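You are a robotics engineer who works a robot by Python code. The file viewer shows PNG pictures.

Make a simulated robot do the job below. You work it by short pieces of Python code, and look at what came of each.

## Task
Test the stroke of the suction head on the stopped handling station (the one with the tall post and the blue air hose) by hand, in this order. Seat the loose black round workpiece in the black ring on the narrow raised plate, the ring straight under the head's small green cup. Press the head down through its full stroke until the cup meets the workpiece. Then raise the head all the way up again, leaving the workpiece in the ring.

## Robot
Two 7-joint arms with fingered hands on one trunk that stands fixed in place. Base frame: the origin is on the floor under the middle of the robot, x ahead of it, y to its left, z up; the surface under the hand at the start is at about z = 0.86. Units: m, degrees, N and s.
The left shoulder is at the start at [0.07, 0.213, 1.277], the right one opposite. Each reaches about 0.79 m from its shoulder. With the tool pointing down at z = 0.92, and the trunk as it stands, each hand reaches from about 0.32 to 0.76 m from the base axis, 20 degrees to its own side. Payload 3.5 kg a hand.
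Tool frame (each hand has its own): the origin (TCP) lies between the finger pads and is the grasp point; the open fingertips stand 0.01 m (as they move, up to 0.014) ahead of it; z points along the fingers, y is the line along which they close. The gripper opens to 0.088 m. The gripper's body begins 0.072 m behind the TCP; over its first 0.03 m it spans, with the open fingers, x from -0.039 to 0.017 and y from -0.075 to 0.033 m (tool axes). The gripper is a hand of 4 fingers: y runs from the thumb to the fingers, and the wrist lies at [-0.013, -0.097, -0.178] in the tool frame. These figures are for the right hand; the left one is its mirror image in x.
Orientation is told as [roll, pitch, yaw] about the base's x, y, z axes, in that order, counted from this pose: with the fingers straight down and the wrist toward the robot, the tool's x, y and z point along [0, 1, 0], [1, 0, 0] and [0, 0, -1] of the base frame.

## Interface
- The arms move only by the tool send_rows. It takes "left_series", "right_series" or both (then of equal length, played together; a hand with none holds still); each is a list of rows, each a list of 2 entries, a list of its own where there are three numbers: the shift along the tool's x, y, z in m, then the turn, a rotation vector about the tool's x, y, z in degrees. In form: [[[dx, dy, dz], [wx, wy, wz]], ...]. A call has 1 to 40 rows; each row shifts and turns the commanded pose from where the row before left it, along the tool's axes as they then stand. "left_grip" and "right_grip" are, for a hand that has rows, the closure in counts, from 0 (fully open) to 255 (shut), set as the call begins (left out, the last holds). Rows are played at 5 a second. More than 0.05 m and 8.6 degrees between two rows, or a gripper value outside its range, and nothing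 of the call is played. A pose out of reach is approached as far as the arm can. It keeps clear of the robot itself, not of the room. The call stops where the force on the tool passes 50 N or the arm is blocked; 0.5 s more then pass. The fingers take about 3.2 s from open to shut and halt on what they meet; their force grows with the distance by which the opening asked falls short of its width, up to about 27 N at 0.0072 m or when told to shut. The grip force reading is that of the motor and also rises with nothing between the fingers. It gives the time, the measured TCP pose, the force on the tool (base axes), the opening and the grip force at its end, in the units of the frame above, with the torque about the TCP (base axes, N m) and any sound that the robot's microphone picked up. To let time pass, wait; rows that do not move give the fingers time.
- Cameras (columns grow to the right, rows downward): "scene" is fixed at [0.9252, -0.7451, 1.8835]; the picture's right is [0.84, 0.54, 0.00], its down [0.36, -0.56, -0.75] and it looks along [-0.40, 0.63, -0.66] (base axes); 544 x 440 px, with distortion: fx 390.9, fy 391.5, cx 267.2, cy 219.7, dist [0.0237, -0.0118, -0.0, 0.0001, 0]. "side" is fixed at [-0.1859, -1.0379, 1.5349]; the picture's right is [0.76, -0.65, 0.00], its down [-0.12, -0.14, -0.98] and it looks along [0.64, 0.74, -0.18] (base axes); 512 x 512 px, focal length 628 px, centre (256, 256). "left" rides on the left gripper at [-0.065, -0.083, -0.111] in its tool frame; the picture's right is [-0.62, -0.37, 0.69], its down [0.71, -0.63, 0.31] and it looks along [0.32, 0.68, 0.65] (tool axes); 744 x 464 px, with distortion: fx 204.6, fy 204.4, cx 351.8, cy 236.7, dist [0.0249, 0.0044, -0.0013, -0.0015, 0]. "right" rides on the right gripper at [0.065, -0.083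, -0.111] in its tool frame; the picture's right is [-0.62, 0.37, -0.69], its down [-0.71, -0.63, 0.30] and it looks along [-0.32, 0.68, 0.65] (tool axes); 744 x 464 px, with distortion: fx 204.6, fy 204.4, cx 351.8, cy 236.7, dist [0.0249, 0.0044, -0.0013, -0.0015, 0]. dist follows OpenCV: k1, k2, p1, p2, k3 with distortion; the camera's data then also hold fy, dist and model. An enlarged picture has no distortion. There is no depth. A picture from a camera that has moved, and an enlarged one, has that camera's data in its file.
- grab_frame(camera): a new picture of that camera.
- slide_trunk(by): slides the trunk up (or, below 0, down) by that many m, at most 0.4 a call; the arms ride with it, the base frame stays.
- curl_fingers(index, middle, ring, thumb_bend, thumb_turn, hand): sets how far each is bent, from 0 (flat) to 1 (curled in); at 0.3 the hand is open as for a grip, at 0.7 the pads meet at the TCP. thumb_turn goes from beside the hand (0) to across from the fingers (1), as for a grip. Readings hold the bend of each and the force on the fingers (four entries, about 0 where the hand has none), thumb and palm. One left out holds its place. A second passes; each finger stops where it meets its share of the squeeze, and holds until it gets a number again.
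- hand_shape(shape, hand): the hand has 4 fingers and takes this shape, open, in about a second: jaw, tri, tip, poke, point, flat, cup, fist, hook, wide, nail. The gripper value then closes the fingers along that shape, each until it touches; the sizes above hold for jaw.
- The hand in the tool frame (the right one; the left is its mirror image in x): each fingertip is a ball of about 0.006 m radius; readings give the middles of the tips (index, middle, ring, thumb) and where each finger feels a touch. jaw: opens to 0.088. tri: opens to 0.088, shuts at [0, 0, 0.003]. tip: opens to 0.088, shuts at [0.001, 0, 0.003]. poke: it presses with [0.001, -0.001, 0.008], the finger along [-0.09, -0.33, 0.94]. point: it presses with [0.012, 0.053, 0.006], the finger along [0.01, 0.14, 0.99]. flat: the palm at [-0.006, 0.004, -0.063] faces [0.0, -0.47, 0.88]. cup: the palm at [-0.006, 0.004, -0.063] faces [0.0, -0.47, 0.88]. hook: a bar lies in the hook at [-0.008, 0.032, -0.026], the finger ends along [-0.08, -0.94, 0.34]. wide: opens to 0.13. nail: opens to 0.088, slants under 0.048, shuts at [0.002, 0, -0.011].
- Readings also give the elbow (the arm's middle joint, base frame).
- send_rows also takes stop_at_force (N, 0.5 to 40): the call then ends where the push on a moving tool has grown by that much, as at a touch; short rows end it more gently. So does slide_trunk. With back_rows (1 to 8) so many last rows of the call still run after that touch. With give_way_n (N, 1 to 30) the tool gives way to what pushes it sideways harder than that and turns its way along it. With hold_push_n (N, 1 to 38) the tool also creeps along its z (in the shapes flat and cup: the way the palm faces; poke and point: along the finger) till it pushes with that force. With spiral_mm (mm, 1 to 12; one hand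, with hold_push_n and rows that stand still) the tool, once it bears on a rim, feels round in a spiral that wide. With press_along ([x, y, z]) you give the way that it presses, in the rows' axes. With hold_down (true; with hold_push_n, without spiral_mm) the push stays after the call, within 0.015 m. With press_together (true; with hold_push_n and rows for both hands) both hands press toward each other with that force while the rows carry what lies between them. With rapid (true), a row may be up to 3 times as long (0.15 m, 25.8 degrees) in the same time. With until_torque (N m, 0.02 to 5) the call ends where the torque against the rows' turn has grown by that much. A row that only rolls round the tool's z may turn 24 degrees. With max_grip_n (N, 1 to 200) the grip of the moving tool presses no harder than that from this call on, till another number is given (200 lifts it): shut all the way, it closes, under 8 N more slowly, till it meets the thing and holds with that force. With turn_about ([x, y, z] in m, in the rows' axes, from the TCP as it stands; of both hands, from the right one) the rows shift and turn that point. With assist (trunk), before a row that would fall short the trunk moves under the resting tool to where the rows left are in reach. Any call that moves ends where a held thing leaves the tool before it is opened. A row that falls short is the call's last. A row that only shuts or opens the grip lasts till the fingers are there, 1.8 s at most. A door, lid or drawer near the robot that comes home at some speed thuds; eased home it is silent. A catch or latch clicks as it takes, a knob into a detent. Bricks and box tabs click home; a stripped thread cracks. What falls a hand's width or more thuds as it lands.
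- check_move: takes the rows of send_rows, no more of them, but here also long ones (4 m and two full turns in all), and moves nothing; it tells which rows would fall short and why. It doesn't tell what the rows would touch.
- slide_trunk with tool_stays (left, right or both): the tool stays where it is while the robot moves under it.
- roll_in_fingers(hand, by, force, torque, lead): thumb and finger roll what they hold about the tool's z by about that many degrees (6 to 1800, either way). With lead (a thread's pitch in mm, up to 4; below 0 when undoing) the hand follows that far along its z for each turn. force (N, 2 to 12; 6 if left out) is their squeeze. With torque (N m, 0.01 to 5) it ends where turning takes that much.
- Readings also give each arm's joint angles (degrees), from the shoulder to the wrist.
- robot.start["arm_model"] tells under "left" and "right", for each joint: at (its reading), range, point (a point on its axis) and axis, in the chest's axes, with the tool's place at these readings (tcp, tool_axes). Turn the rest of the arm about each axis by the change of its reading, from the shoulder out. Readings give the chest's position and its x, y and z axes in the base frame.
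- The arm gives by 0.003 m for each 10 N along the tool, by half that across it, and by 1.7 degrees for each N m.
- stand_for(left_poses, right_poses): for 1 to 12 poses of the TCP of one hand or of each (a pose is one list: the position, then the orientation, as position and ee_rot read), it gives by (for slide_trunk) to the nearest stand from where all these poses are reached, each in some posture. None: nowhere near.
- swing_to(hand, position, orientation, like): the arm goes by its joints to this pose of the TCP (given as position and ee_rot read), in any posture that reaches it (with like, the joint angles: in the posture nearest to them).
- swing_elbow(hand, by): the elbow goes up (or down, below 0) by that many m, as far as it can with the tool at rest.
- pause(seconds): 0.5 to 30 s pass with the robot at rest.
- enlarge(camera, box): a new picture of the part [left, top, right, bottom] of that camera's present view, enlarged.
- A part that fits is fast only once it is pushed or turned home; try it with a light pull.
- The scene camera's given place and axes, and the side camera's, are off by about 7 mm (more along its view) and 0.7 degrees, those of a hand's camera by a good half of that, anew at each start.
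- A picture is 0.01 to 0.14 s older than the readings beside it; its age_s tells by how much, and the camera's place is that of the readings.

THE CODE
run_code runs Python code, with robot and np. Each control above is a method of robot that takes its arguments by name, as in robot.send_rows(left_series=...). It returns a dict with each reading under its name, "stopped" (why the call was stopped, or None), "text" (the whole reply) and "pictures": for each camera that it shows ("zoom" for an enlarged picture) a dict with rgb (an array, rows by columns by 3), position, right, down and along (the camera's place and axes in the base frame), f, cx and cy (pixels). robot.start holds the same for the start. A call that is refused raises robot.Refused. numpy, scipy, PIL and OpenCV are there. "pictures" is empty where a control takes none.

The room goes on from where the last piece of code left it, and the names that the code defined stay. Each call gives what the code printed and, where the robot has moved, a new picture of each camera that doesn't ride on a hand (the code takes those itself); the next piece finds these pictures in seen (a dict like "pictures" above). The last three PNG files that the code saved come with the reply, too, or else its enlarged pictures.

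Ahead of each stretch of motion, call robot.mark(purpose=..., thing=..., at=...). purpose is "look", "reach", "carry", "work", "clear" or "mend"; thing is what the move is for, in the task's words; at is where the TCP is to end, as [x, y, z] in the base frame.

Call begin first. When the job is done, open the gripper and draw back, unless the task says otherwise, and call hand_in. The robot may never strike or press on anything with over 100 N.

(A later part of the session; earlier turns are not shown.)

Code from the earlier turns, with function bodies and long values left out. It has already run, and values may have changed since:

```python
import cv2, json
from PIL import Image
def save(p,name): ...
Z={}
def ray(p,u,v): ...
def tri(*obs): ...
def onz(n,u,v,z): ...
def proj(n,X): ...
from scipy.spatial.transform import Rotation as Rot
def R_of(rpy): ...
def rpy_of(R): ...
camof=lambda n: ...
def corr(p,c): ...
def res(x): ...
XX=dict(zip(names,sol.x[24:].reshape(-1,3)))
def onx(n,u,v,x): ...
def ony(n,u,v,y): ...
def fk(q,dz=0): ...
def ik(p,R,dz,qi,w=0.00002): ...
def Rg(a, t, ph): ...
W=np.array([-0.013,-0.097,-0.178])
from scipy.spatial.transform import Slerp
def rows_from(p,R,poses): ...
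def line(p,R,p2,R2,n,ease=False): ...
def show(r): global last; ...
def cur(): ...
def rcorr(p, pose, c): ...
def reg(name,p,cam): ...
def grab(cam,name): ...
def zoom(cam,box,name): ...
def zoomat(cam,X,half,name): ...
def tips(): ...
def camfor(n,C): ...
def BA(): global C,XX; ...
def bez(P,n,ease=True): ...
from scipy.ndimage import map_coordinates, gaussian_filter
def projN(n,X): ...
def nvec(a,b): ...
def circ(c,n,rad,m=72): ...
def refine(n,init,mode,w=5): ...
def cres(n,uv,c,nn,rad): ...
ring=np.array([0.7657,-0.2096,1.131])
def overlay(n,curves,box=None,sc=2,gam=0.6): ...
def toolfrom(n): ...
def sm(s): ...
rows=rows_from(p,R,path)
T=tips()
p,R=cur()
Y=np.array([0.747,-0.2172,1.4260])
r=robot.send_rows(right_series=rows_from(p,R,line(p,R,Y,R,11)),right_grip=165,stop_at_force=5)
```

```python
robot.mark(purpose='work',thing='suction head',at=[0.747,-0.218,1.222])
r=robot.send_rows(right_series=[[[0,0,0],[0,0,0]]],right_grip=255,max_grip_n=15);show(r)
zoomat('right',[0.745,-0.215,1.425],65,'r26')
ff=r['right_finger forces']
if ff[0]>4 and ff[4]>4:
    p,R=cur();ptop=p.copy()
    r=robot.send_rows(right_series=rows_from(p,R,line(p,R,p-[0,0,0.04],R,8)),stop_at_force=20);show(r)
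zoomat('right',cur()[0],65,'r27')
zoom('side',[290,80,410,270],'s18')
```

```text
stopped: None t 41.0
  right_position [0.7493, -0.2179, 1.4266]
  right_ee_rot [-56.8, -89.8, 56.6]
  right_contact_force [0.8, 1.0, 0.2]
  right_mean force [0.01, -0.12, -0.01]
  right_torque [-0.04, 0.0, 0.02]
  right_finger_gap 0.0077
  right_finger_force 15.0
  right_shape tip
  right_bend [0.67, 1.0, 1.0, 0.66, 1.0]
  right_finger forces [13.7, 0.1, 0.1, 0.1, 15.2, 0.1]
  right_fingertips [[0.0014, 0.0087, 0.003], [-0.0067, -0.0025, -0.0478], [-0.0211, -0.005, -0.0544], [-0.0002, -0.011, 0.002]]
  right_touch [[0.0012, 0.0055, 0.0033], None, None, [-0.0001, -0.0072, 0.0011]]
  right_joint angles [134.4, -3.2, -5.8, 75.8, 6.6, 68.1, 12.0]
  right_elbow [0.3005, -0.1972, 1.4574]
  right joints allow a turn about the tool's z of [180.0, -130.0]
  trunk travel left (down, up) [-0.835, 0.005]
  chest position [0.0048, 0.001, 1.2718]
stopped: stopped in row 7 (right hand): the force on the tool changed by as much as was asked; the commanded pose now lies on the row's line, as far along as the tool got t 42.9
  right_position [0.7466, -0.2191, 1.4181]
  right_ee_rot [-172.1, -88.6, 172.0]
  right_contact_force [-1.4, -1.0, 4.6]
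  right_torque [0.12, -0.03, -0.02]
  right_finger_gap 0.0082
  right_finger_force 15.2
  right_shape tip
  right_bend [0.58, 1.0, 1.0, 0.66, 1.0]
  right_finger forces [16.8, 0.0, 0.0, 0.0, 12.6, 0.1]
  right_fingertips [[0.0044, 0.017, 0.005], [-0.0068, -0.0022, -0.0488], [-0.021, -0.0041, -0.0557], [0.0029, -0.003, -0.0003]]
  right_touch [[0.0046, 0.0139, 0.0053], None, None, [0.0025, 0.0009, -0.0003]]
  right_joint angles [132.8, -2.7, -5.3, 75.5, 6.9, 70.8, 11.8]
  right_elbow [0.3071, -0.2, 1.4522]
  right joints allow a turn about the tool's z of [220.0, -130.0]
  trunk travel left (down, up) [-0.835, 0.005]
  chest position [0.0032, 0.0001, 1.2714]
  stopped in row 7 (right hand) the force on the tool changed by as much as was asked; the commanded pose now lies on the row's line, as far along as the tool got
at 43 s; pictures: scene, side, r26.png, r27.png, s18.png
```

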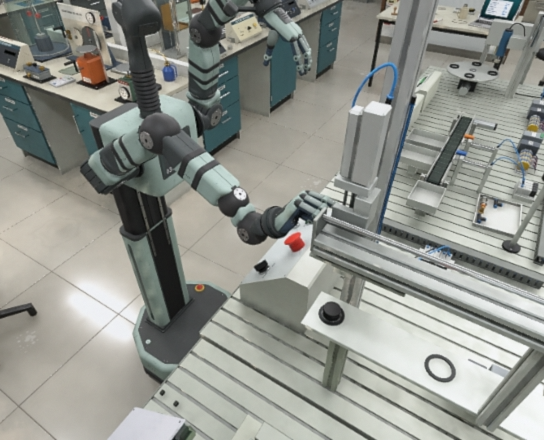

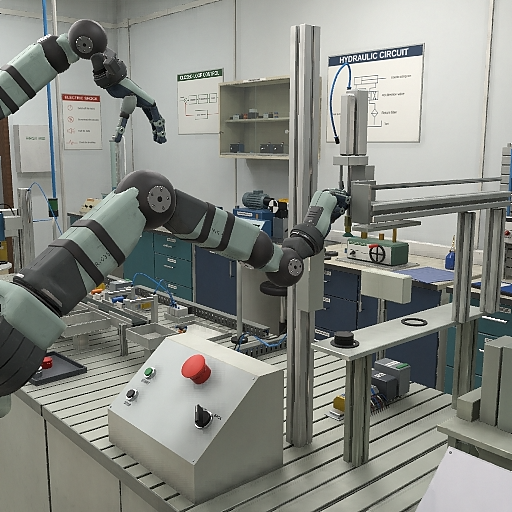

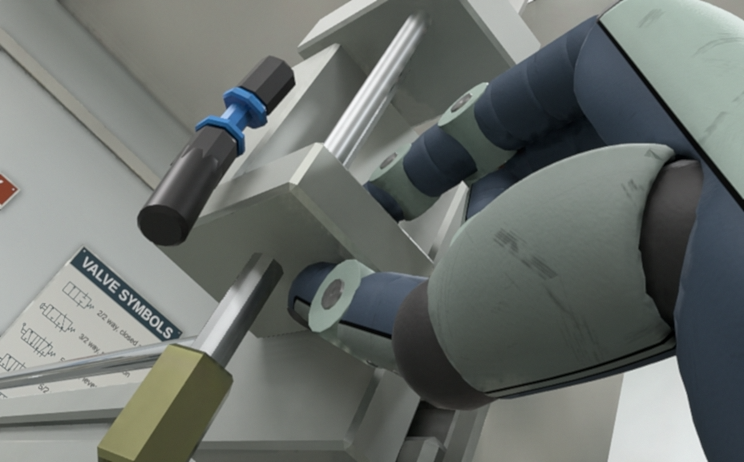

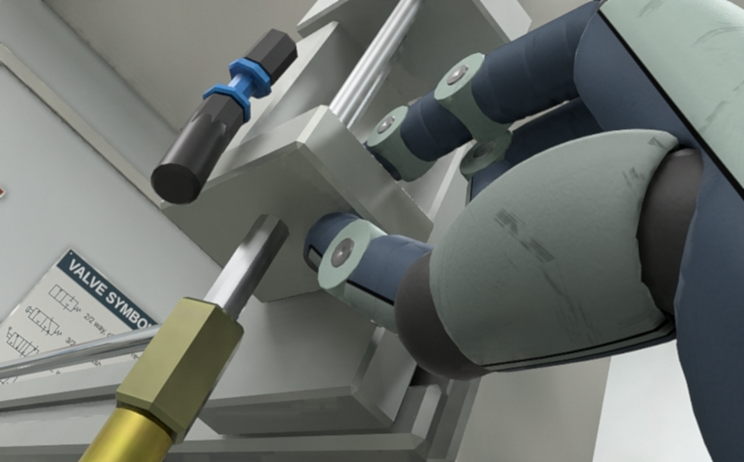

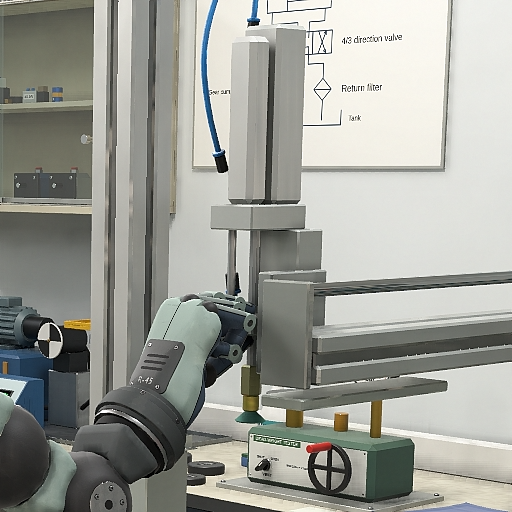

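```python
print(r['text'])
zoomat('side',[0.735,-0.215,1.425],43,'s19')
zoomat('left',[0.745,-0.215,1.425],45,'l11')
a=np.asarray(Z['s17']['rgb']);b=np.asarray(Z['s19']['rgb'])
Image.fromarray(np.hstack([a,b]).astype(np.uint8)).save('o1.png')
def shift(a,b,box):
    t=a[box[1]:box[3],box[0]:box[2]].astype(np.float32);m=cv2.matchTemplate(b.astype(np.float32),t,cv2.TM_CCOEFF_NORMED);_,v,_,l=cv2.minMaxLoc(m);return l[0]-box[0],l[1]-box[1],round(v,3)
print('cup',shift(a,b,(300,425,350,497)),'block',shift(a,b,(235,5,440,70)))
```

```text
time_s: 42.9
left_position: [0.4629, 0.069, 1.5436]
left_ee_rot: [0.1, 0.1, 0.0]
left_contact_force: [0.5, 0.3, -0.6]
left_torque: [0.0, -0.01, -0.01]
left_finger_gap: 0.0879
left_finger_force: 0.2
left_shape: jaw
left_bend: [0.3, 0.3, 0.3, 0.3, 0.97]
left_finger forces: [0.1, 0.0, 0.1, 0.0, 0.0, 0.1]
left_fingertips: [[-0.0049, 0.0491, 0.0025], [0.0094, 0.0498, 0.0034], [0.0233, 0.0504, 0.0], [0.0, -0.0502, 0.0006]]
left_joint angles: [169.9, -8.5, 3.6, 46.6, -36.0, -84.8, 44.5]
left_elbow: [0.1512, 0.1671, 1.5522]
right_position: [0.7466, -0.2191, 1.4181]
right_ee_rot: [-172.1, -88.6, 172.0]
right_contact_force: [-1.4, -1.0, 4.6]
right_torque: [0.12, -0.03, -0.02]
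right_finger_gap: 0.0082
right_finger_force: 15.2
right_shape: tip
right_bend: [0.58, 1.0, 1.0, 0.66, 1.0]
right_finger forces: [16.8, 0.0, 0.0, 0.0, 12.6, 0.1]
right_fingertips: [[0.0044, 0.017, 0.005], [-0.0068, -0.0022, -0.0488], [-0.021, -0.0041, -0.0557], [0.0029, -0.003, -0.0003]]
right_touch: [[0.0046, 0.0139, 0.0053], -, -, [0.0025, 0.0009, -0.0003]]
right_joint angles: [132.8, -2.7, -5.3, 75.5, 6.9, 70.8, 11.8]
right_elbow: [0.3071, -0.2, 1.4522]
right joints allow a turn about the tool's z of: [220.0, -130.0]
trunk travel left (down, up): [-0.835, 0.005]
chest position: [0.0032, 0.0001, 1.2714]
chest axes: [[1.0, -0.0004, -0.002], [0.0004, 1.0, 0.0007], [0.002, -0.0007, 1.0]]
stopped in row 7 (right hand): the force on the tool changed by as much as was asked; the commanded pose now lies on the row's line, as far along as the tool got
cup (0, 0, 0.99) block (0, 0, 0.998)
at 43 s; pictures: s19.png, l11.png, o1.png
```

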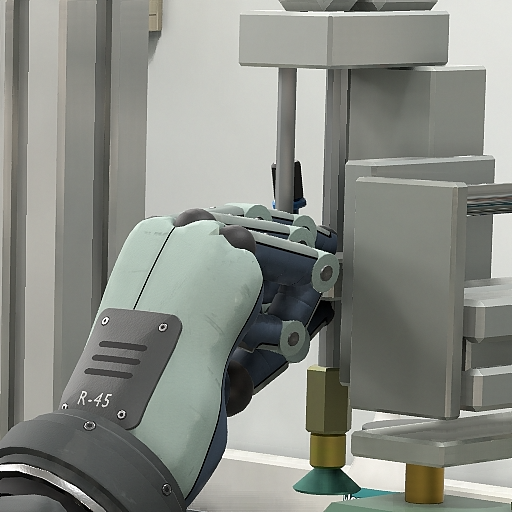

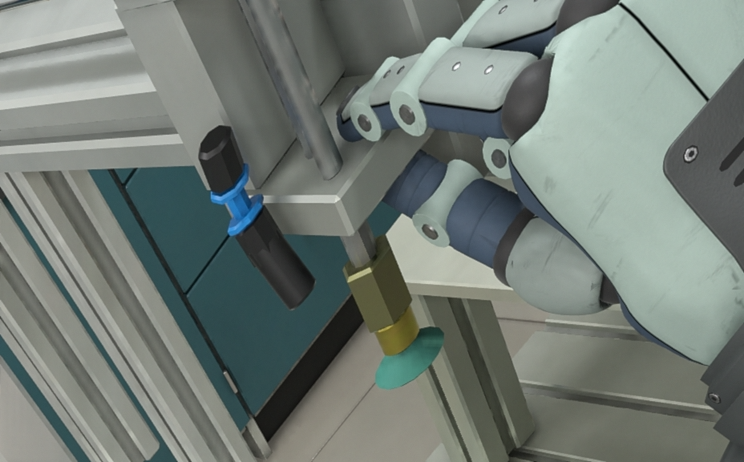

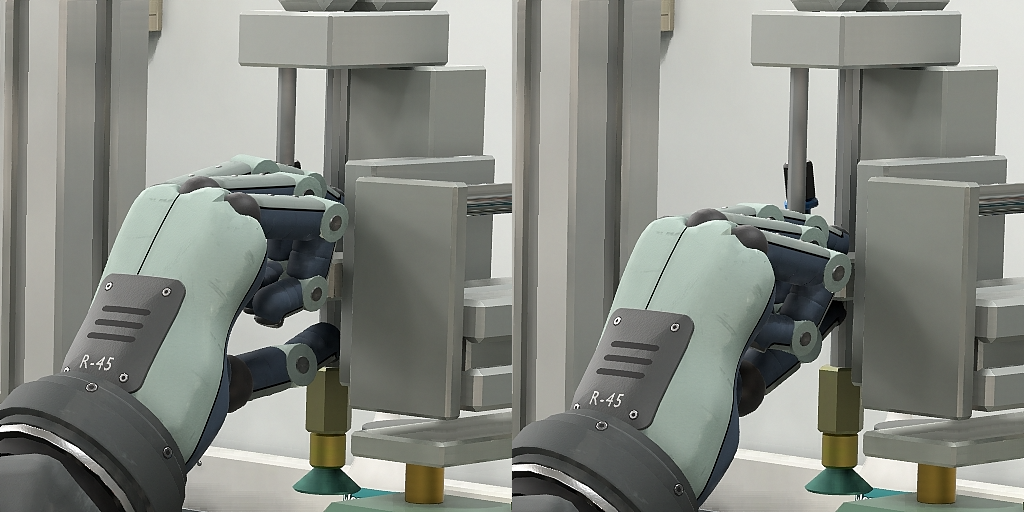

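```python
zoomat('right',[0.76,-0.205,1.47],39,'r28')
zoomat('right',[0.765,-0.208,1.415],39,'r29')
zoomat('scene',[0.76,-0.205,1.47],37,'a16')
print('cyl top',tri(('a2',199,78),('a4',259,107)),'hose end',ony('a2',147,214,-0.186), tri(('a2',147,214),('r1',329,170)))
```

```text
cyl top (array([ 0.7655, -0.2265,  1.6329]), [0.0025, 0.0025]) hose end [ 0.7548 -0.186   1.5354] (array([ 0.7541, -0.1864,  1.5352]), [0.0003, 0.0003])
at 43 s; pictures: r28.png, r29.png, a16.png
```

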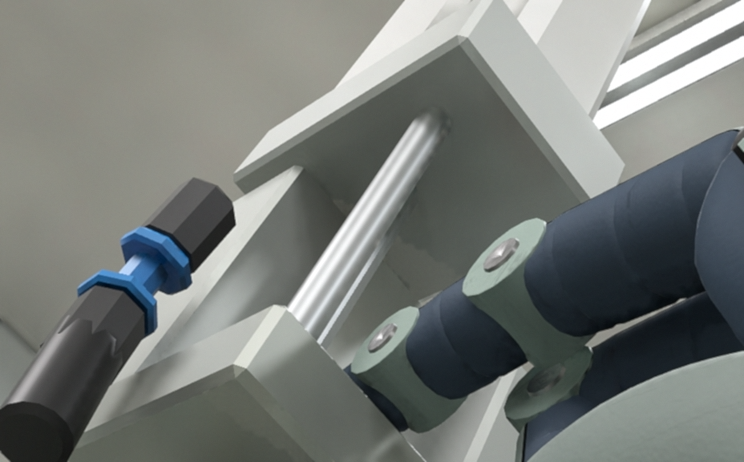

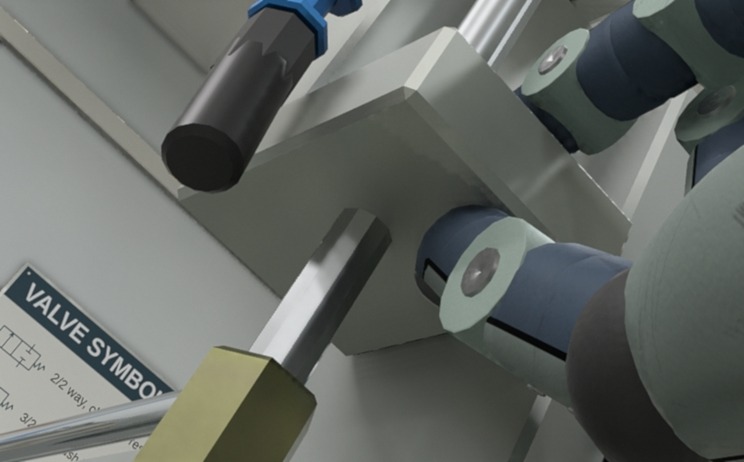

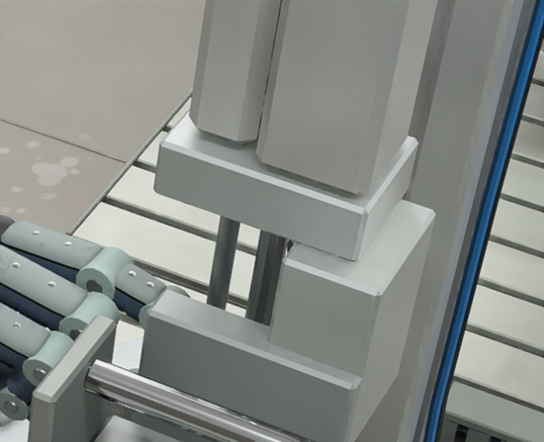

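```python
zoom('side',[315,150,405,250],'s20')
def sub(a,b,box):
    a=gaussian_filter(np.asarray(a,float).mean(2),1.2);b=gaussian_filter(np.asarray(b,float).mean(2),1.2)
    gy,gx=np.gradient((a+b)/2);s=np.s_[box[1]:box[3],box[0]:box[2]]
    A=np.c_[gx[s].ravel(),gy[s].ravel(),a[s].ravel(),np.ones(a[s].size)]
    x=np.linalg.lstsq(A,(a-b)[s].ravel(),rcond=None)[0];return x[:2].round(3)
a=Z['s1']['rgb'];b=Z['s20']['rgb']
for k,box in dict(block=(110,20,305,70),cup=(160,385,213,450),hextop=(170,328,212,345),fit=(138,152,180,175),endplate=(225,165,320,185),strip=(225,385,330,425),col=(285,70,340,100)).items(): print(k,sub(a,b,box))
a2=Z['s17']['rgb'];b2=Z['s19']['rgb']
for k,box in dict(block=(232,5,452,72),cup=(290,425,352,500),endplate=(360,170,470,195),strip=(360,420,480,470)).items(): print(k,sub(a2,b2,box))
d=np.asarray(b,float)-np.asarray(a,float)
Image.fromarray(np.clip(128+6*gaussian_filter(d,(1,1,0)),0,255).astype(np.uint8)).save('o1.png')
```

```text
block [0.149 0.005]
cup [0.06  0.111]
hextop [0.84  0.779]
fit [ 0.096 -0.073]
endplate [0.151 0.055]
strip [ 0.426 -0.351]
col [ 0.102 -0.016]
block [0.102 0.002]
cup [0.112 0.16 ]
endplate [-0.192  0.019]
strip [ 0.052 -0.035]
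at 43 s; pictures: s20.png, o1.png
```

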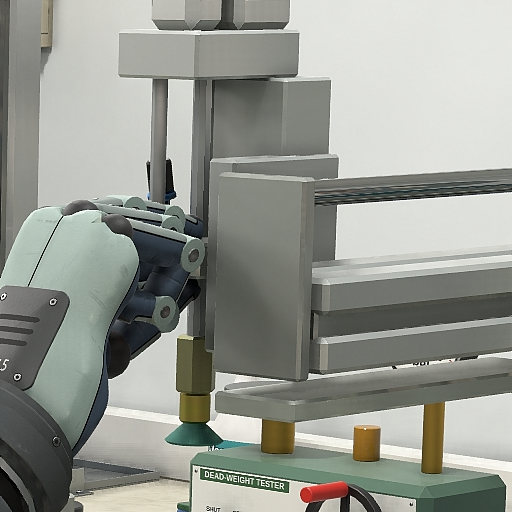

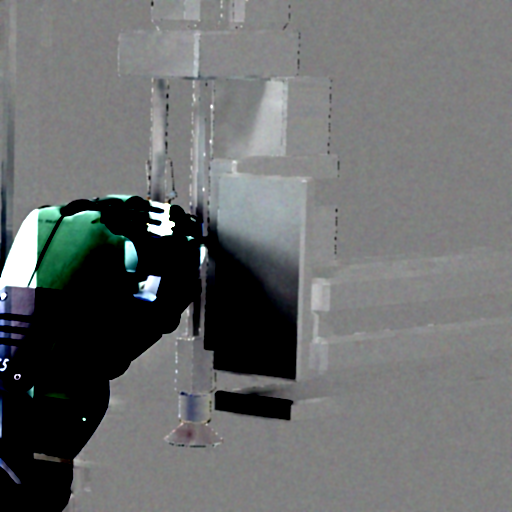

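```python
def dv(a,b,box,sc=6,g=5):
    d=(np.asarray(b,float)-np.asarray(a,float))[box[1]:box[3],box[0]:box[2]]
    return cv2.resize(np.clip(128+g*d,0,255).astype(np.uint8),None,fx=sc,fy=sc,interpolation=cv2.INTER_NEAREST)
Image.fromarray(np.hstack([dv(a,b,(155,325,235,455)),dv(a2,b2,(285,372,365,502))])).save('o1.png')
Image.fromarray(np.hstack([dv(a,b,(115,65,215,200)),cv2.resize(np.asarray(b,np.uint8)[65:200,115:215],None,fx=6,fy=6)])).save('o2.png')
for (A,B,xs,ys) in[(a,b,(180,208),(440,450)),(a2,b2,(310,340),(488,500))]:
    print(np.asarray(A,float)[ys[0]:ys[1],xs[0]:xs[1]].mean((1,2)).round(1));print(np.asarray(B,float)[ys[0]:ys[1],xs[0]:xs[1]].mean((1,2)).round(1))
```

```text
[ 68.8  68.6  69.4  67.8  57.7  46.6 209.  208.1 201.1 202. ]
[ 66.3  65.6  67.3  67.4  59.2  41.6 189.6 212.1 201.1 201.7]
[ 64.1  64.3  65.5  63.8  61.5  57.8  68.3 220.6 205.  202.1 201.6 201.9]
[ 66.8  67.4  67.6  66.3  63.4  60.2  55.4 209.7 207.6 202.6 201.5 201.7]
at 43 s; pictures: o1.png, o2.png
```

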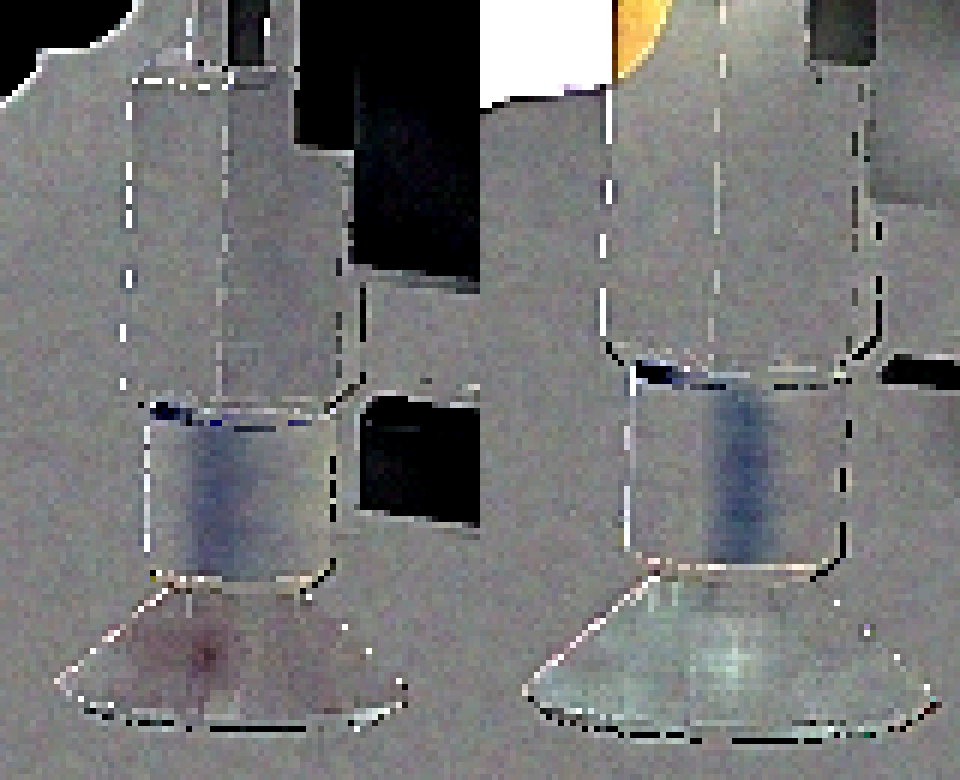

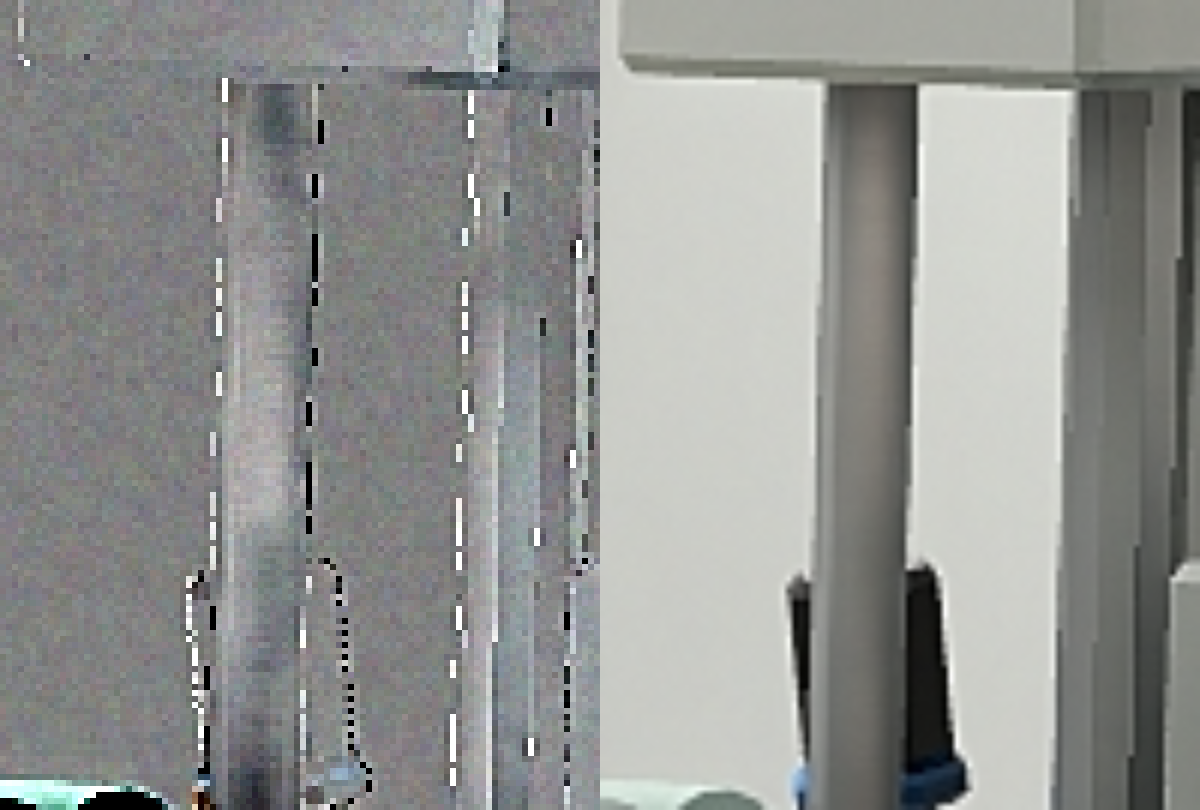

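```python
az=np.radians(-15)
zt=np.array([np.cos(az),np.sin(az),0]);yt=np.array([-np.sin(az),np.cos(az),0]);RH=np.c_[np.cross(yt,zt),yt,zt]
hexc=np.array([0.7655,-0.2098,1.380])
H=hexc-0.003*zt;preH=H-0.042*zt
p,R=cur()
p1=p+[0,0,0.006]
path=line(p,R,p1,R,4)
n=20
P=bez([p1,p1+[-0.085,0,0.003],preH-0.035*zt,preH],n,ease=False)
sl=Slerp([0,1],Rot.from_matrix([R,RH]))
def trap(s,a=0.25):
    s=np.clip(s,0,1);v=1/(1-a)
    return v*s*s/(2*a) if s<a else (1-v*(1-s)**2/(2*a) if s>1-a else v*(s-a/2))
path+=[(x,sl(trap((i-2)/(n-2))).as_matrix()) for i,x in zip(range(1,n+1),P)]
rows=rows_from(p,R,path)
print(max(np.linalg.norm(a) for a,b in rows),max(np.linalg.norm(b) for a,b in rows))
for x,Rr in path[3::2]: print(x.round(3),'cam',(x+Rr@[0.065,-0.083,-0.111]).round(3),'idx',(x+Rr@[0,0.024,0.009]).round(3),'thb',(x+Rr@[0,-0.024,0.009]).round(3),'wrist',(x+Rr@W).round(3))
c=robot.check_move(right_series=rows_from(p,R,path+line(preH,RH,H,RH,2)+line(H,RH,H-[0,0,0.215],RH,8)));print(c['text'])
if 'every row is in reach' in c['text']:
    robot.mark(purpose='mend',thing='suction head',at=[float(x) for x in preH])
    r=robot.send_rows(right_series=rows,right_grip=162);show(r)
    zoom('side',[315,150,405,250],'s21')
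    zoomat('right',[0.745,-0.205,1.385],70,'r30')
    zoomat('left',[0.745,-0.205,1.39],45,'l12')
    print(toolfrom('r30')[0],preH,rpy_of(RH))
```

```text
0.01192813728675637 6.737837424864785
[ 0.747 -0.219  1.424] cam [ 0.638 -0.154  1.338] idx [ 0.755 -0.219  1.448] thb [ 0.756 -0.219  1.4  ] wrist [ 0.571 -0.232  1.323]
[ 0.724 -0.218  1.424] cam [ 0.616 -0.153  1.338] idx [ 0.733 -0.218  1.448] thb [ 0.734 -0.218  1.4  ] wrist [ 0.549 -0.231  1.322]
[ 0.708 -0.216  1.421] cam [ 0.599 -0.155  1.332] idx [ 0.717 -0.215  1.445] thb [ 0.718 -0.217  1.397] wrist [ 0.532 -0.233  1.322]
[ 0.697 -0.213  1.416] cam [ 0.588 -0.163  1.322] idx [ 0.707 -0.208  1.439] thb [ 0.706 -0.218  1.392] wrist [ 0.518 -0.24   1.324]
[ 0.691 -0.209  1.41 ] cam [ 0.58  -0.178  1.31 ] idx [ 0.702 -0.2    1.431] thb [ 0.699 -0.22   1.388] wrist [ 0.508 -0.25   1.332]
[ 0.69  -0.205  1.403] cam [ 0.575 -0.194  1.302] idx [ 0.701 -0.191  1.422] thb [ 0.696 -0.221  1.384] wrist [ 0.503 -0.256  1.342]
[ 0.692 -0.202  1.396] cam [ 0.574 -0.209  1.299] idx [ 0.704 -0.184  1.411] thb [ 0.697 -0.221  1.381] wrist [ 0.501 -0.258  1.354]
[ 0.696 -0.199  1.39 ] cam [ 0.575 -0.224  1.3  ] idx [ 0.71  -0.179  1.4  ] thb [ 0.701 -0.222  1.38 ] wrist [ 0.503 -0.257  1.368]
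[ 0.703 -0.197  1.385] cam [ 0.578 -0.237  1.307] idx [ 0.718 -0.176  1.39 ] thb [ 0.707 -0.222  1.38 ] wrist [ 0.508 -0.251  1.382]
[ 0.712 -0.197  1.381] cam [ 0.584 -0.246  1.313] idx [ 0.727 -0.176  1.382] thb [ 0.715 -0.222  1.38 ] wrist [ 0.515 -0.246  1.39 ]
[ 0.722 -0.198  1.38 ] cam [ 0.593 -0.25   1.315] idx [ 0.737 -0.177  1.38 ] thb [ 0.725 -0.224  1.38 ] wrist [ 0.525 -0.246  1.393]
every row is in reach
right fingertips at the last pose, as now bent (base frame): [[0.766, -0.193, 1.156], [0.71, -0.197, 1.169], [0.704, -0.197, 1.183], [0.756, -0.211, 1.157]]
stopped: None t 49.9
  right_position [0.7229, -0.1963, 1.3755]
  right_ee_rot [-88.4, 0.0, 75.0]
  right_contact_force [0.4, 0.2, 0.2]
  right_torque [0.02, 0.01, 0.01]
  right_finger_gap 0.0314
  right_finger_force 0.1
  right_shape tip
  right_bend [0.55, 0.93, 0.95, 0.57, 1.0]
  right_finger forces [0.1, 0.1, 0.1, 0.0, 0.0, 0.0]
  right_fingertips [[0.0003, 0.0219, 0.0023], [-0.0072, -0.0034, -0.0391], [-0.0206, -0.0059, -0.0464], [-0.0005, -0.0216, 0.0029]]
  right_joint angles [144.3, -5.7, -21.8, 82.6, -41.4, 28.6, -92.0]
  right_elbow [0.2623, -0.1955, 1.4935]
  right joints allow a turn about the tool's z of [260.0, -40.0]
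  trunk travel left (down, up) [-0.835, 0.005]
  chest position [0.0041, -0.0011, 1.2704]
[ 0.72238395 -0.19441759  1.37676009] [ 0.72203334 -0.19815314  1.38      ] [-90.   0.  75.]
at 50 s; pictures: scene, side, s21.png, r30.png, l12.png
```

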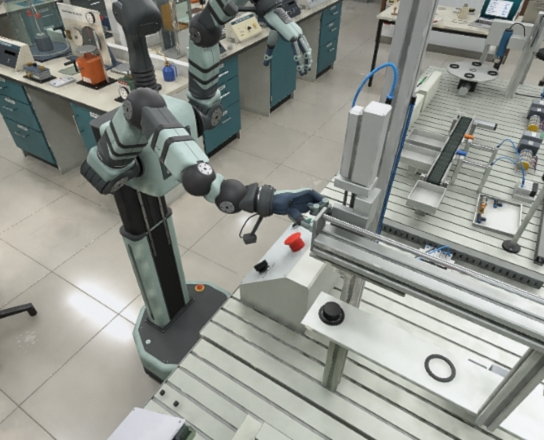

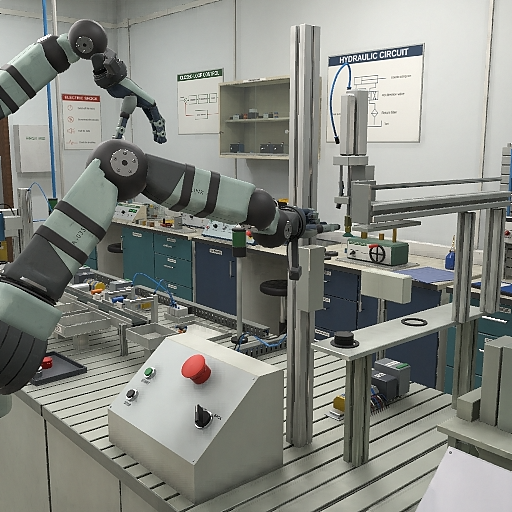

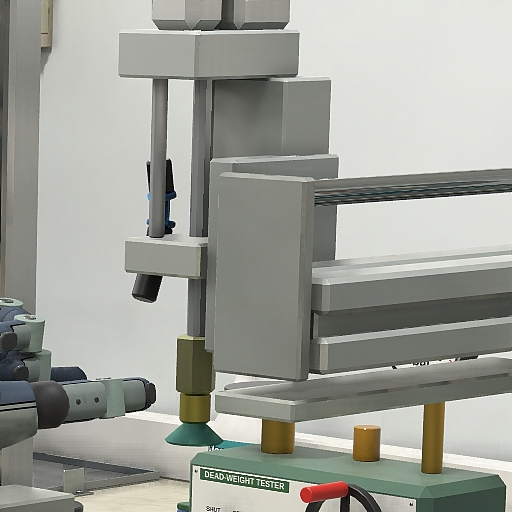

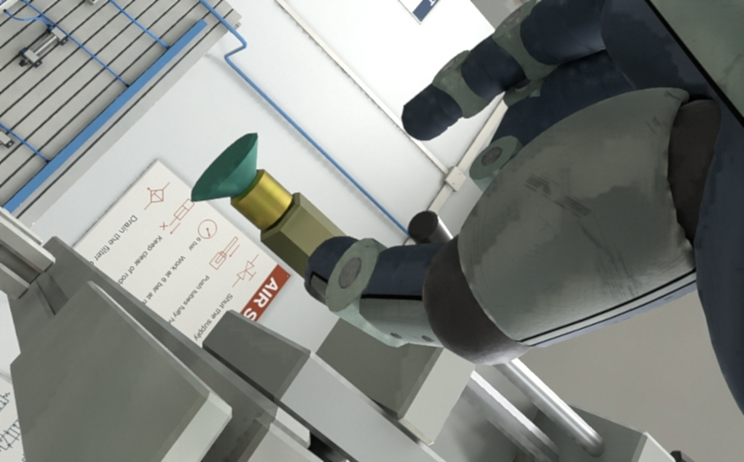

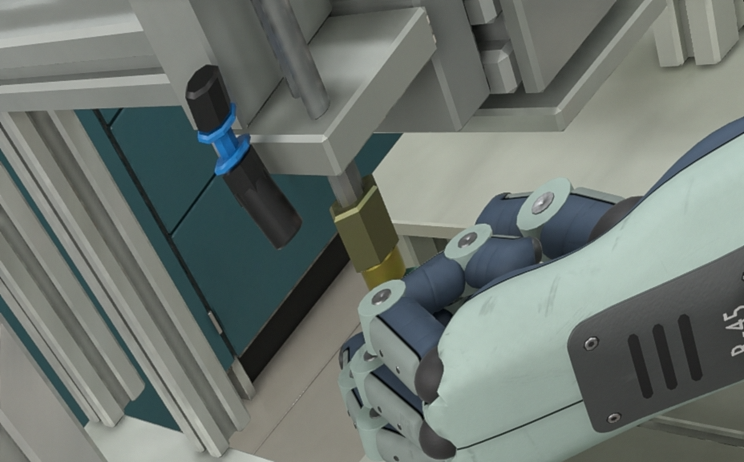

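```python
b=Z['s21']['rgb']
for k,box in dict(block=(110,20,305,70),cup=(160,395,213,450),yoke=(120,232,190,283),fit=(138,152,180,175),col=(285,70,340,100)).items(): print(k,sub(a,b,box))
Image.fromarray(np.hstack([dv(a,b,(115,200,215,330)),dv(a,b,(155,325,235,455))])).save('o1.png')
print('cup',tri(('r30',224,167),('s21',194,439)),'hex bottom',tri(('r30',281,216),('s21',195,392)))
print('thumb',tri(('r30',333,267),('s21',141,394)),tips().round(4),[proj('r30',t).round(0) for t in tips()])
```

```text
block [0.221 0.006]
cup [0.174 0.211]
yoke [ 0.17  -0.013]
fit [ 0.208 -0.026]
col [ 0.186 -0.017]
cup (array([ 0.7694, -0.2069,  1.3531]), [0.0002, 0.0002]) hex bottom (array([ 0.7677, -0.2074,  1.3725]), [0.001, 0.001])
thumb (array([ 0.7272, -0.216 ,  1.3757]), [0.0006, 0.0006]) [[ 0.7308 -0.1757  1.3751]
 [ 0.6845 -0.1895  1.3838]
 [ 0.6771 -0.1901  1.3974]
 [ 0.7201 -0.2179  1.3759]] [array([422., 126.]), array([546., 198.]), array([616., 250.]), array([340., 280.])]
at 50 s; pictures: o1.png
```

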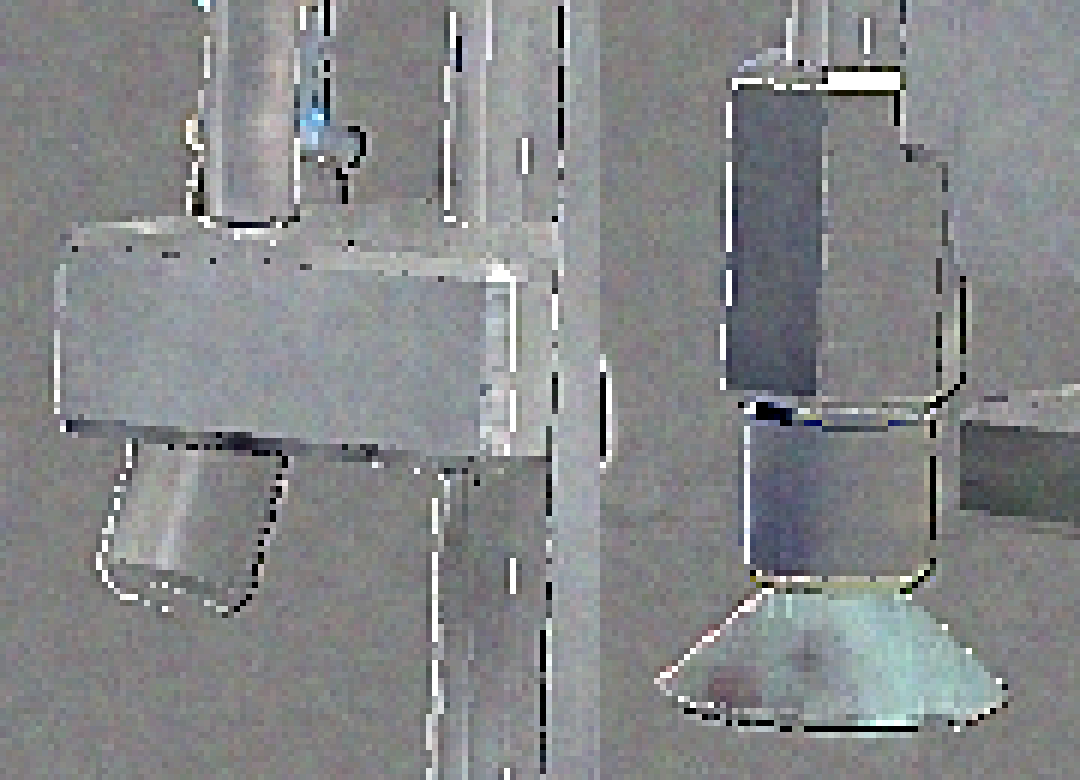

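```python
p,R=cur();p=np.array([0.7227,-0.1963,1.376])
robot.mark(purpose='reach',thing='suction head',at=[float(x) for x in H])
r=robot.send_rows(right_series=rows_from(p,R,line(p,R,H,RH,9)),stop_at_force=4);show(r)
zoomat('right',[0.76,-0.208,1.38],60,'r31')
zoomat('left',[0.755,-0.205,1.39],45,'l13')
zoom('side',[315,165,405,265],'s22')
print(toolfrom('r31')[0],H,tips().round(4))
```

```text
stopped: None t 52.3
  right_position [0.7633, -0.2106, 1.3812]
  right_ee_rot [-90.0, 0.3, 74.9]
  right_contact_force [0.0, 0.3, 0.8]
  right_torque [0.01, 0.0, 0.01]
  right_finger_gap 0.0314
  right_finger_force 0.0
  right_shape tip
  right_bend [0.55, 0.93, 0.95, 0.57, 1.0]
  right_finger forces [0.0, 0.0, 0.0, 0.1, 0.0, 0.0]
  right_fingertips [[0.0003, 0.0219, 0.0023], [-0.0072, -0.0034, -0.0391], [-0.0206, -0.0059, -0.0464], [-0.0005, -0.0216, 0.0029]]
  right_joint angles [136.6, -2.2, -21.9, 68.2, -39.3, 24.8, -89.2]
  right_elbow [0.2939, -0.2124, 1.4682]
  right joints allow a turn about the tool's z of [250.0, -200.0]
  trunk travel left (down, up) [-0.835, 0.005]
  chest position [0.0042, -0.0012, 1.2704]
[ 0.76215527 -0.20909083  1.38089405] [ 0.76260222 -0.20902354  1.38      ] [[ 0.7712 -0.1901  1.3808]
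 [ 0.7247 -0.2037  1.3884]
 [ 0.717  -0.2041  1.4018]
 [ 0.7605 -0.2322  1.3818]]
at 52 s; pictures: scene, side, r31.png, l13.png, s22.png
```

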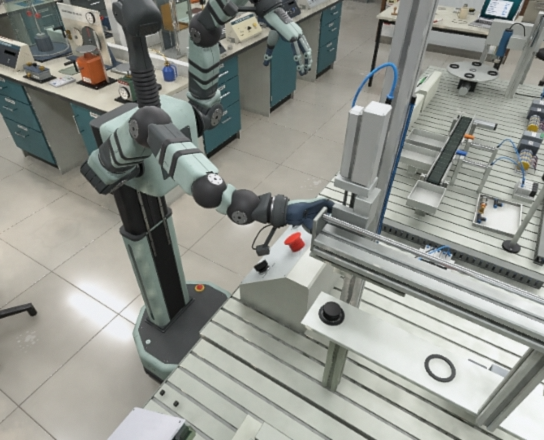

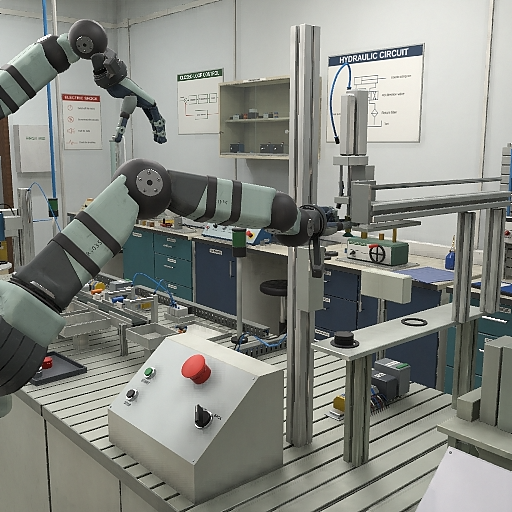

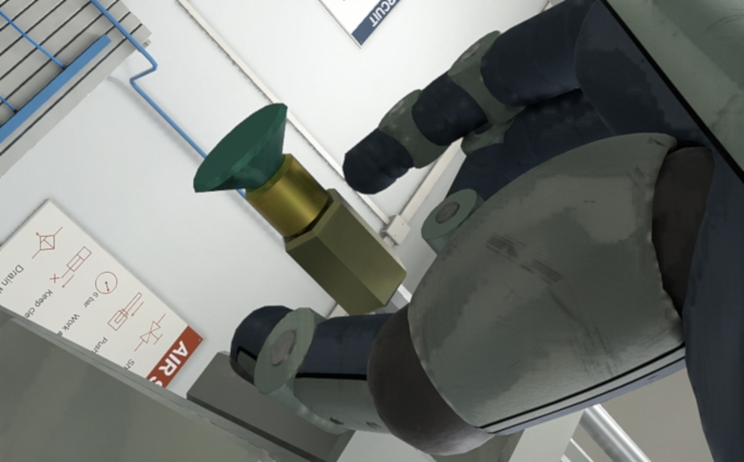

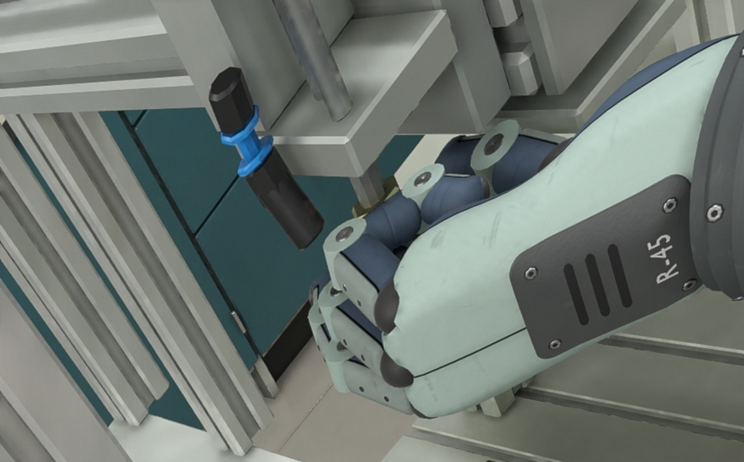

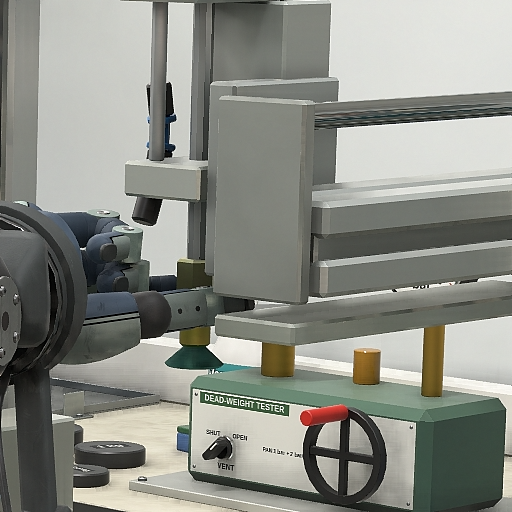

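```python
pt,Rt=toolfrom('r31')
print('pred cup',proj('r31',XX['cup']),'hex',proj('r31',hexc),'mid',proj('r31',pt+Rt@[0,0,0.003]),'hex in tool',Rt.T@(tri(('r31',240,147),('s21',194,439))[0]-pt))
robot.mark(purpose='work',thing='suction head',at=[0.7626,-0.209,1.177])
r=robot.send_rows(right_series=[[[0,0,0],[0,0,0]]],right_grip=255,max_grip_n=16);show(r)
zoomat('right',[0.76,-0.208,1.38],60,'r32')
ff=r['right_finger forces']
if ff[0]>5 and ff[4]>5 and r['right_finger_gap']>0.006:
    p,R=cur();ptop=p.copy()
    r=robot.send_rows(right_series=rows_from(p,R,line(p,R,p-[0,0,0.04],R,8)),stop_at_force=14);show(r)
zoomat('right',cur()[0],60,'r33')
zoom('side',[315,165,405,265],'s23')
```

```text
pred cup [235.37890529 157.34643757] hex [328.50575054 252.2054753 ] mid [332.3946431  255.54608196] hex in tool [0.02765861 0.00419609 0.00615075]
stopped: None t 54.2
  right_position [0.7631, -0.2106, 1.3806]
  right_ee_rot [-90.1, 0.4, 74.7]
  right_contact_force [-0.2, -0.4, 1.5]
  right_mean force [-0.02, -0.28, 0.21]
  right_torque [0.01, 0.0, -0.04]
  right_finger_gap 0.0096
  right_finger_force 16.1
  right_shape tip
  right_bend [0.65, 0.97, 0.98, 0.67, 1.0]
  right_finger forces [15.3, 0.0, 0.0, 0.1, 15.9, 0.0]
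  right_fingertips [[0.001, 0.0109, 0.003], [-0.0067, -0.0024, -0.0446], [-0.021, -0.0058, -0.0506], [0.0001, -0.0108, 0.002]]
  right_touch [[0.0007, 0.0079, 0.0022], None, None, [-0.0003, -0.0062, 0.0035]]
  right_joint angles [136.7, -2.3, -21.9, 68.3, -39.2, 24.9, -89.1]
  right_elbow [0.2935, -0.2113, 1.4682]
  right joints allow a turn about the tool's z of [250.0, -200.0]
  trunk travel left (down, up) [-0.835, 0.005]
  chest position [0.0042, -0.0014, 1.2704]
stopped: None t 56.2
  right_position [0.7622, -0.2111, 1.3405]
  right_ee_rot [-90.1, 0.3, 74.7]
  right_contact_force [1.0, -2.2, 2.4]
  right_torque [0.05, 0.02, -0.06]
  right_finger_gap 0.0089
  right_finger_force 16.0
  right_shape tip
  right_bend [0.65, 1.0, 1.0, 0.67, 1.0]
  right_finger forces [14.9, 0.1, 0.1, 0.0, 15.6, 0.0]
  right_fingertips [[0.0017, 0.0107, 0.0023], [-0.0076, -0.0014, -0.0489], [-0.0213, -0.0038, -0.0554], [0.0012, -0.0102, 0.0025]]
  right_touch [[0.0014, 0.0078, 0.0025], None, None, [0.0008, -0.0058, 0.0029]]
  right_joint angles [133.8, -2.6, -21.8, 71.7, -40.0, 30.4, -92.3]
  right_elbow [0.3008, -0.2111, 1.4569]
  right joints allow a turn about the tool's z of [250.0, -60.0]
  trunk travel left (down, up) [-0.835, 0.005]
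  chest position [0.0048, -0.001, 1.2715]
at 56 s; pictures: scene, side, r32.png, r33.png, s23.png
```

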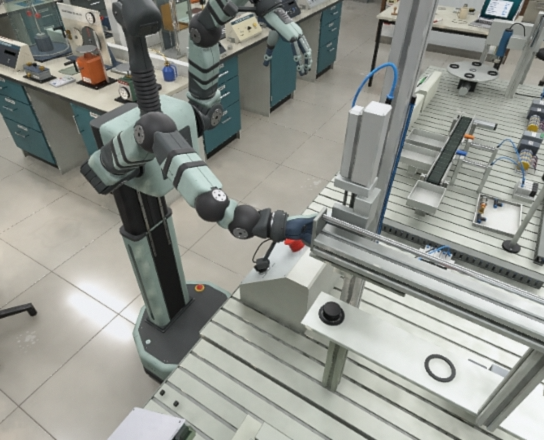

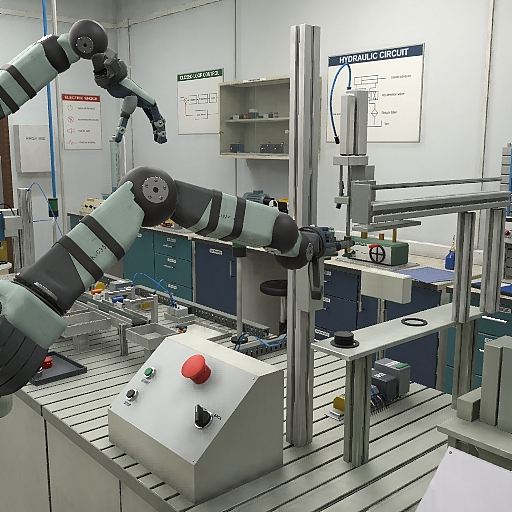

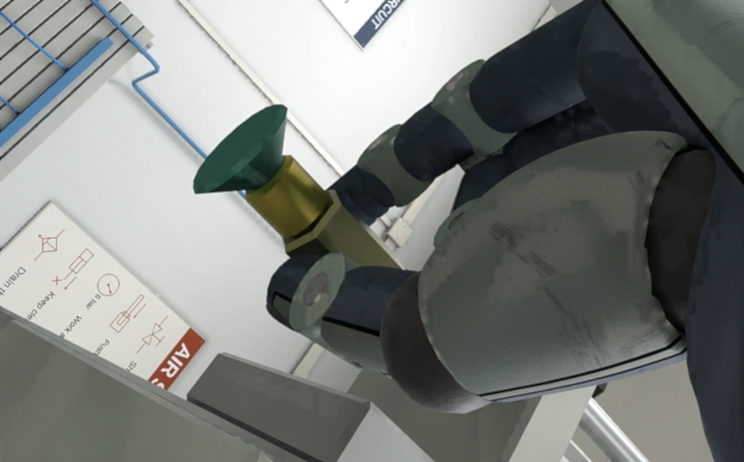

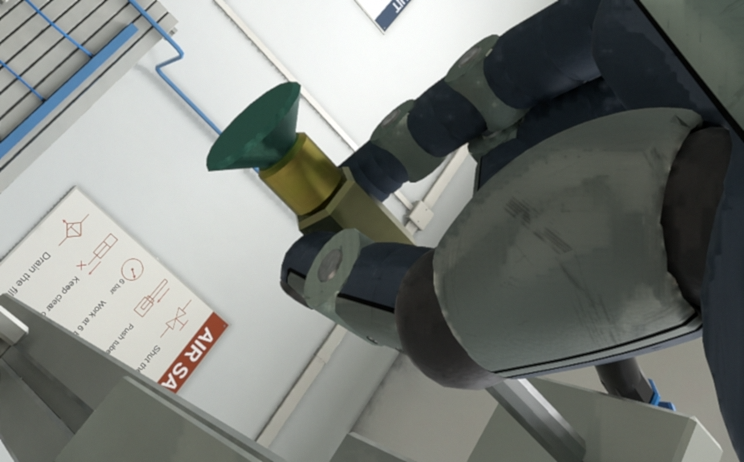

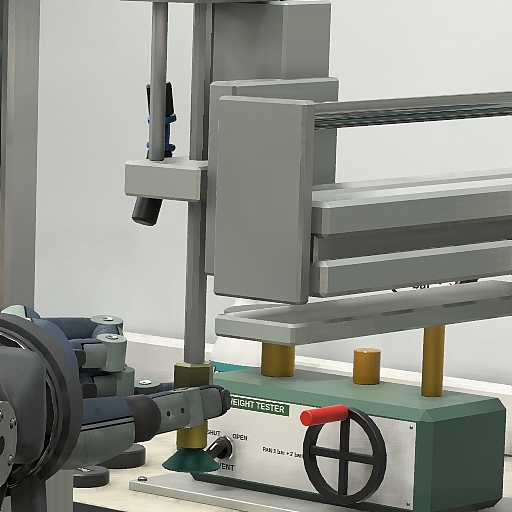

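```python
p,R=cur()
ds=list(np.linspace(0,0.155,26)[1:])+[0.155+0.002*i for i in range(1,11)]
r=robot.send_rows(right_series=rows_from(p,R,[(p-[0,0,d],R) for d in ds]),stop_at_force=8);show(r)
zoomat('right',cur()[0]-[0,0,0.025],60,'r34')
zoomat('side',ring+[0,0,0.03],43,'s24')
zoomat('scene',ring+[0,0,0.03],38,'a17')
```

```text
stopped: stopped in row 34 (right hand): the force on the tool changed by as much as was asked; the commanded pose now lies on the row's line, as far along as the tool got t 64.7
  right_position [0.762, -0.2101, 1.1792]
  right_ee_rot [-90.6, 0.1, 74.9]
  right_contact_force [1.2, 0.1, 3.8]
  right_torque [0.0, 0.0, -0.03]
  right_finger_gap 0.0088
  right_finger_force 15.3
  right_shape tip
  right_bend [0.65, 1.0, 1.0, 0.67, 1.0]
  right_finger forces [14.8, 0.1, 0.0, 0.0, 14.5, 0.0]
  right_fingertips [[0.0017, 0.0107, 0.0023], [-0.0076, -0.0014, -0.0489], [-0.0213, -0.0038, -0.0554], [0.0012, -0.0102, 0.0025]]
  right_touch [[0.0022, 0.0076, 0.0034], None, None, [0.001, -0.0056, 0.0028]]
  right_joint angles [114.7, -1.1, -20.8, 70.7, -43.1, 47.1, -102.7]
  right_elbow [0.3491, -0.2151, 1.3687]
  right joints allow a turn about the tool's z of [250.0, -50.0]
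  trunk travel left (down, up) [-0.834, 0.006]
  chest position [0.0044, 0.0001, 1.2706]
  stopped in row 34 (right hand) the force on the tool changed by as much as was asked; the commanded pose now lies on the row's line, as far along as the tool got
at 65 s; pictures: scene, side, r34.png, s24.png, a17.png
```

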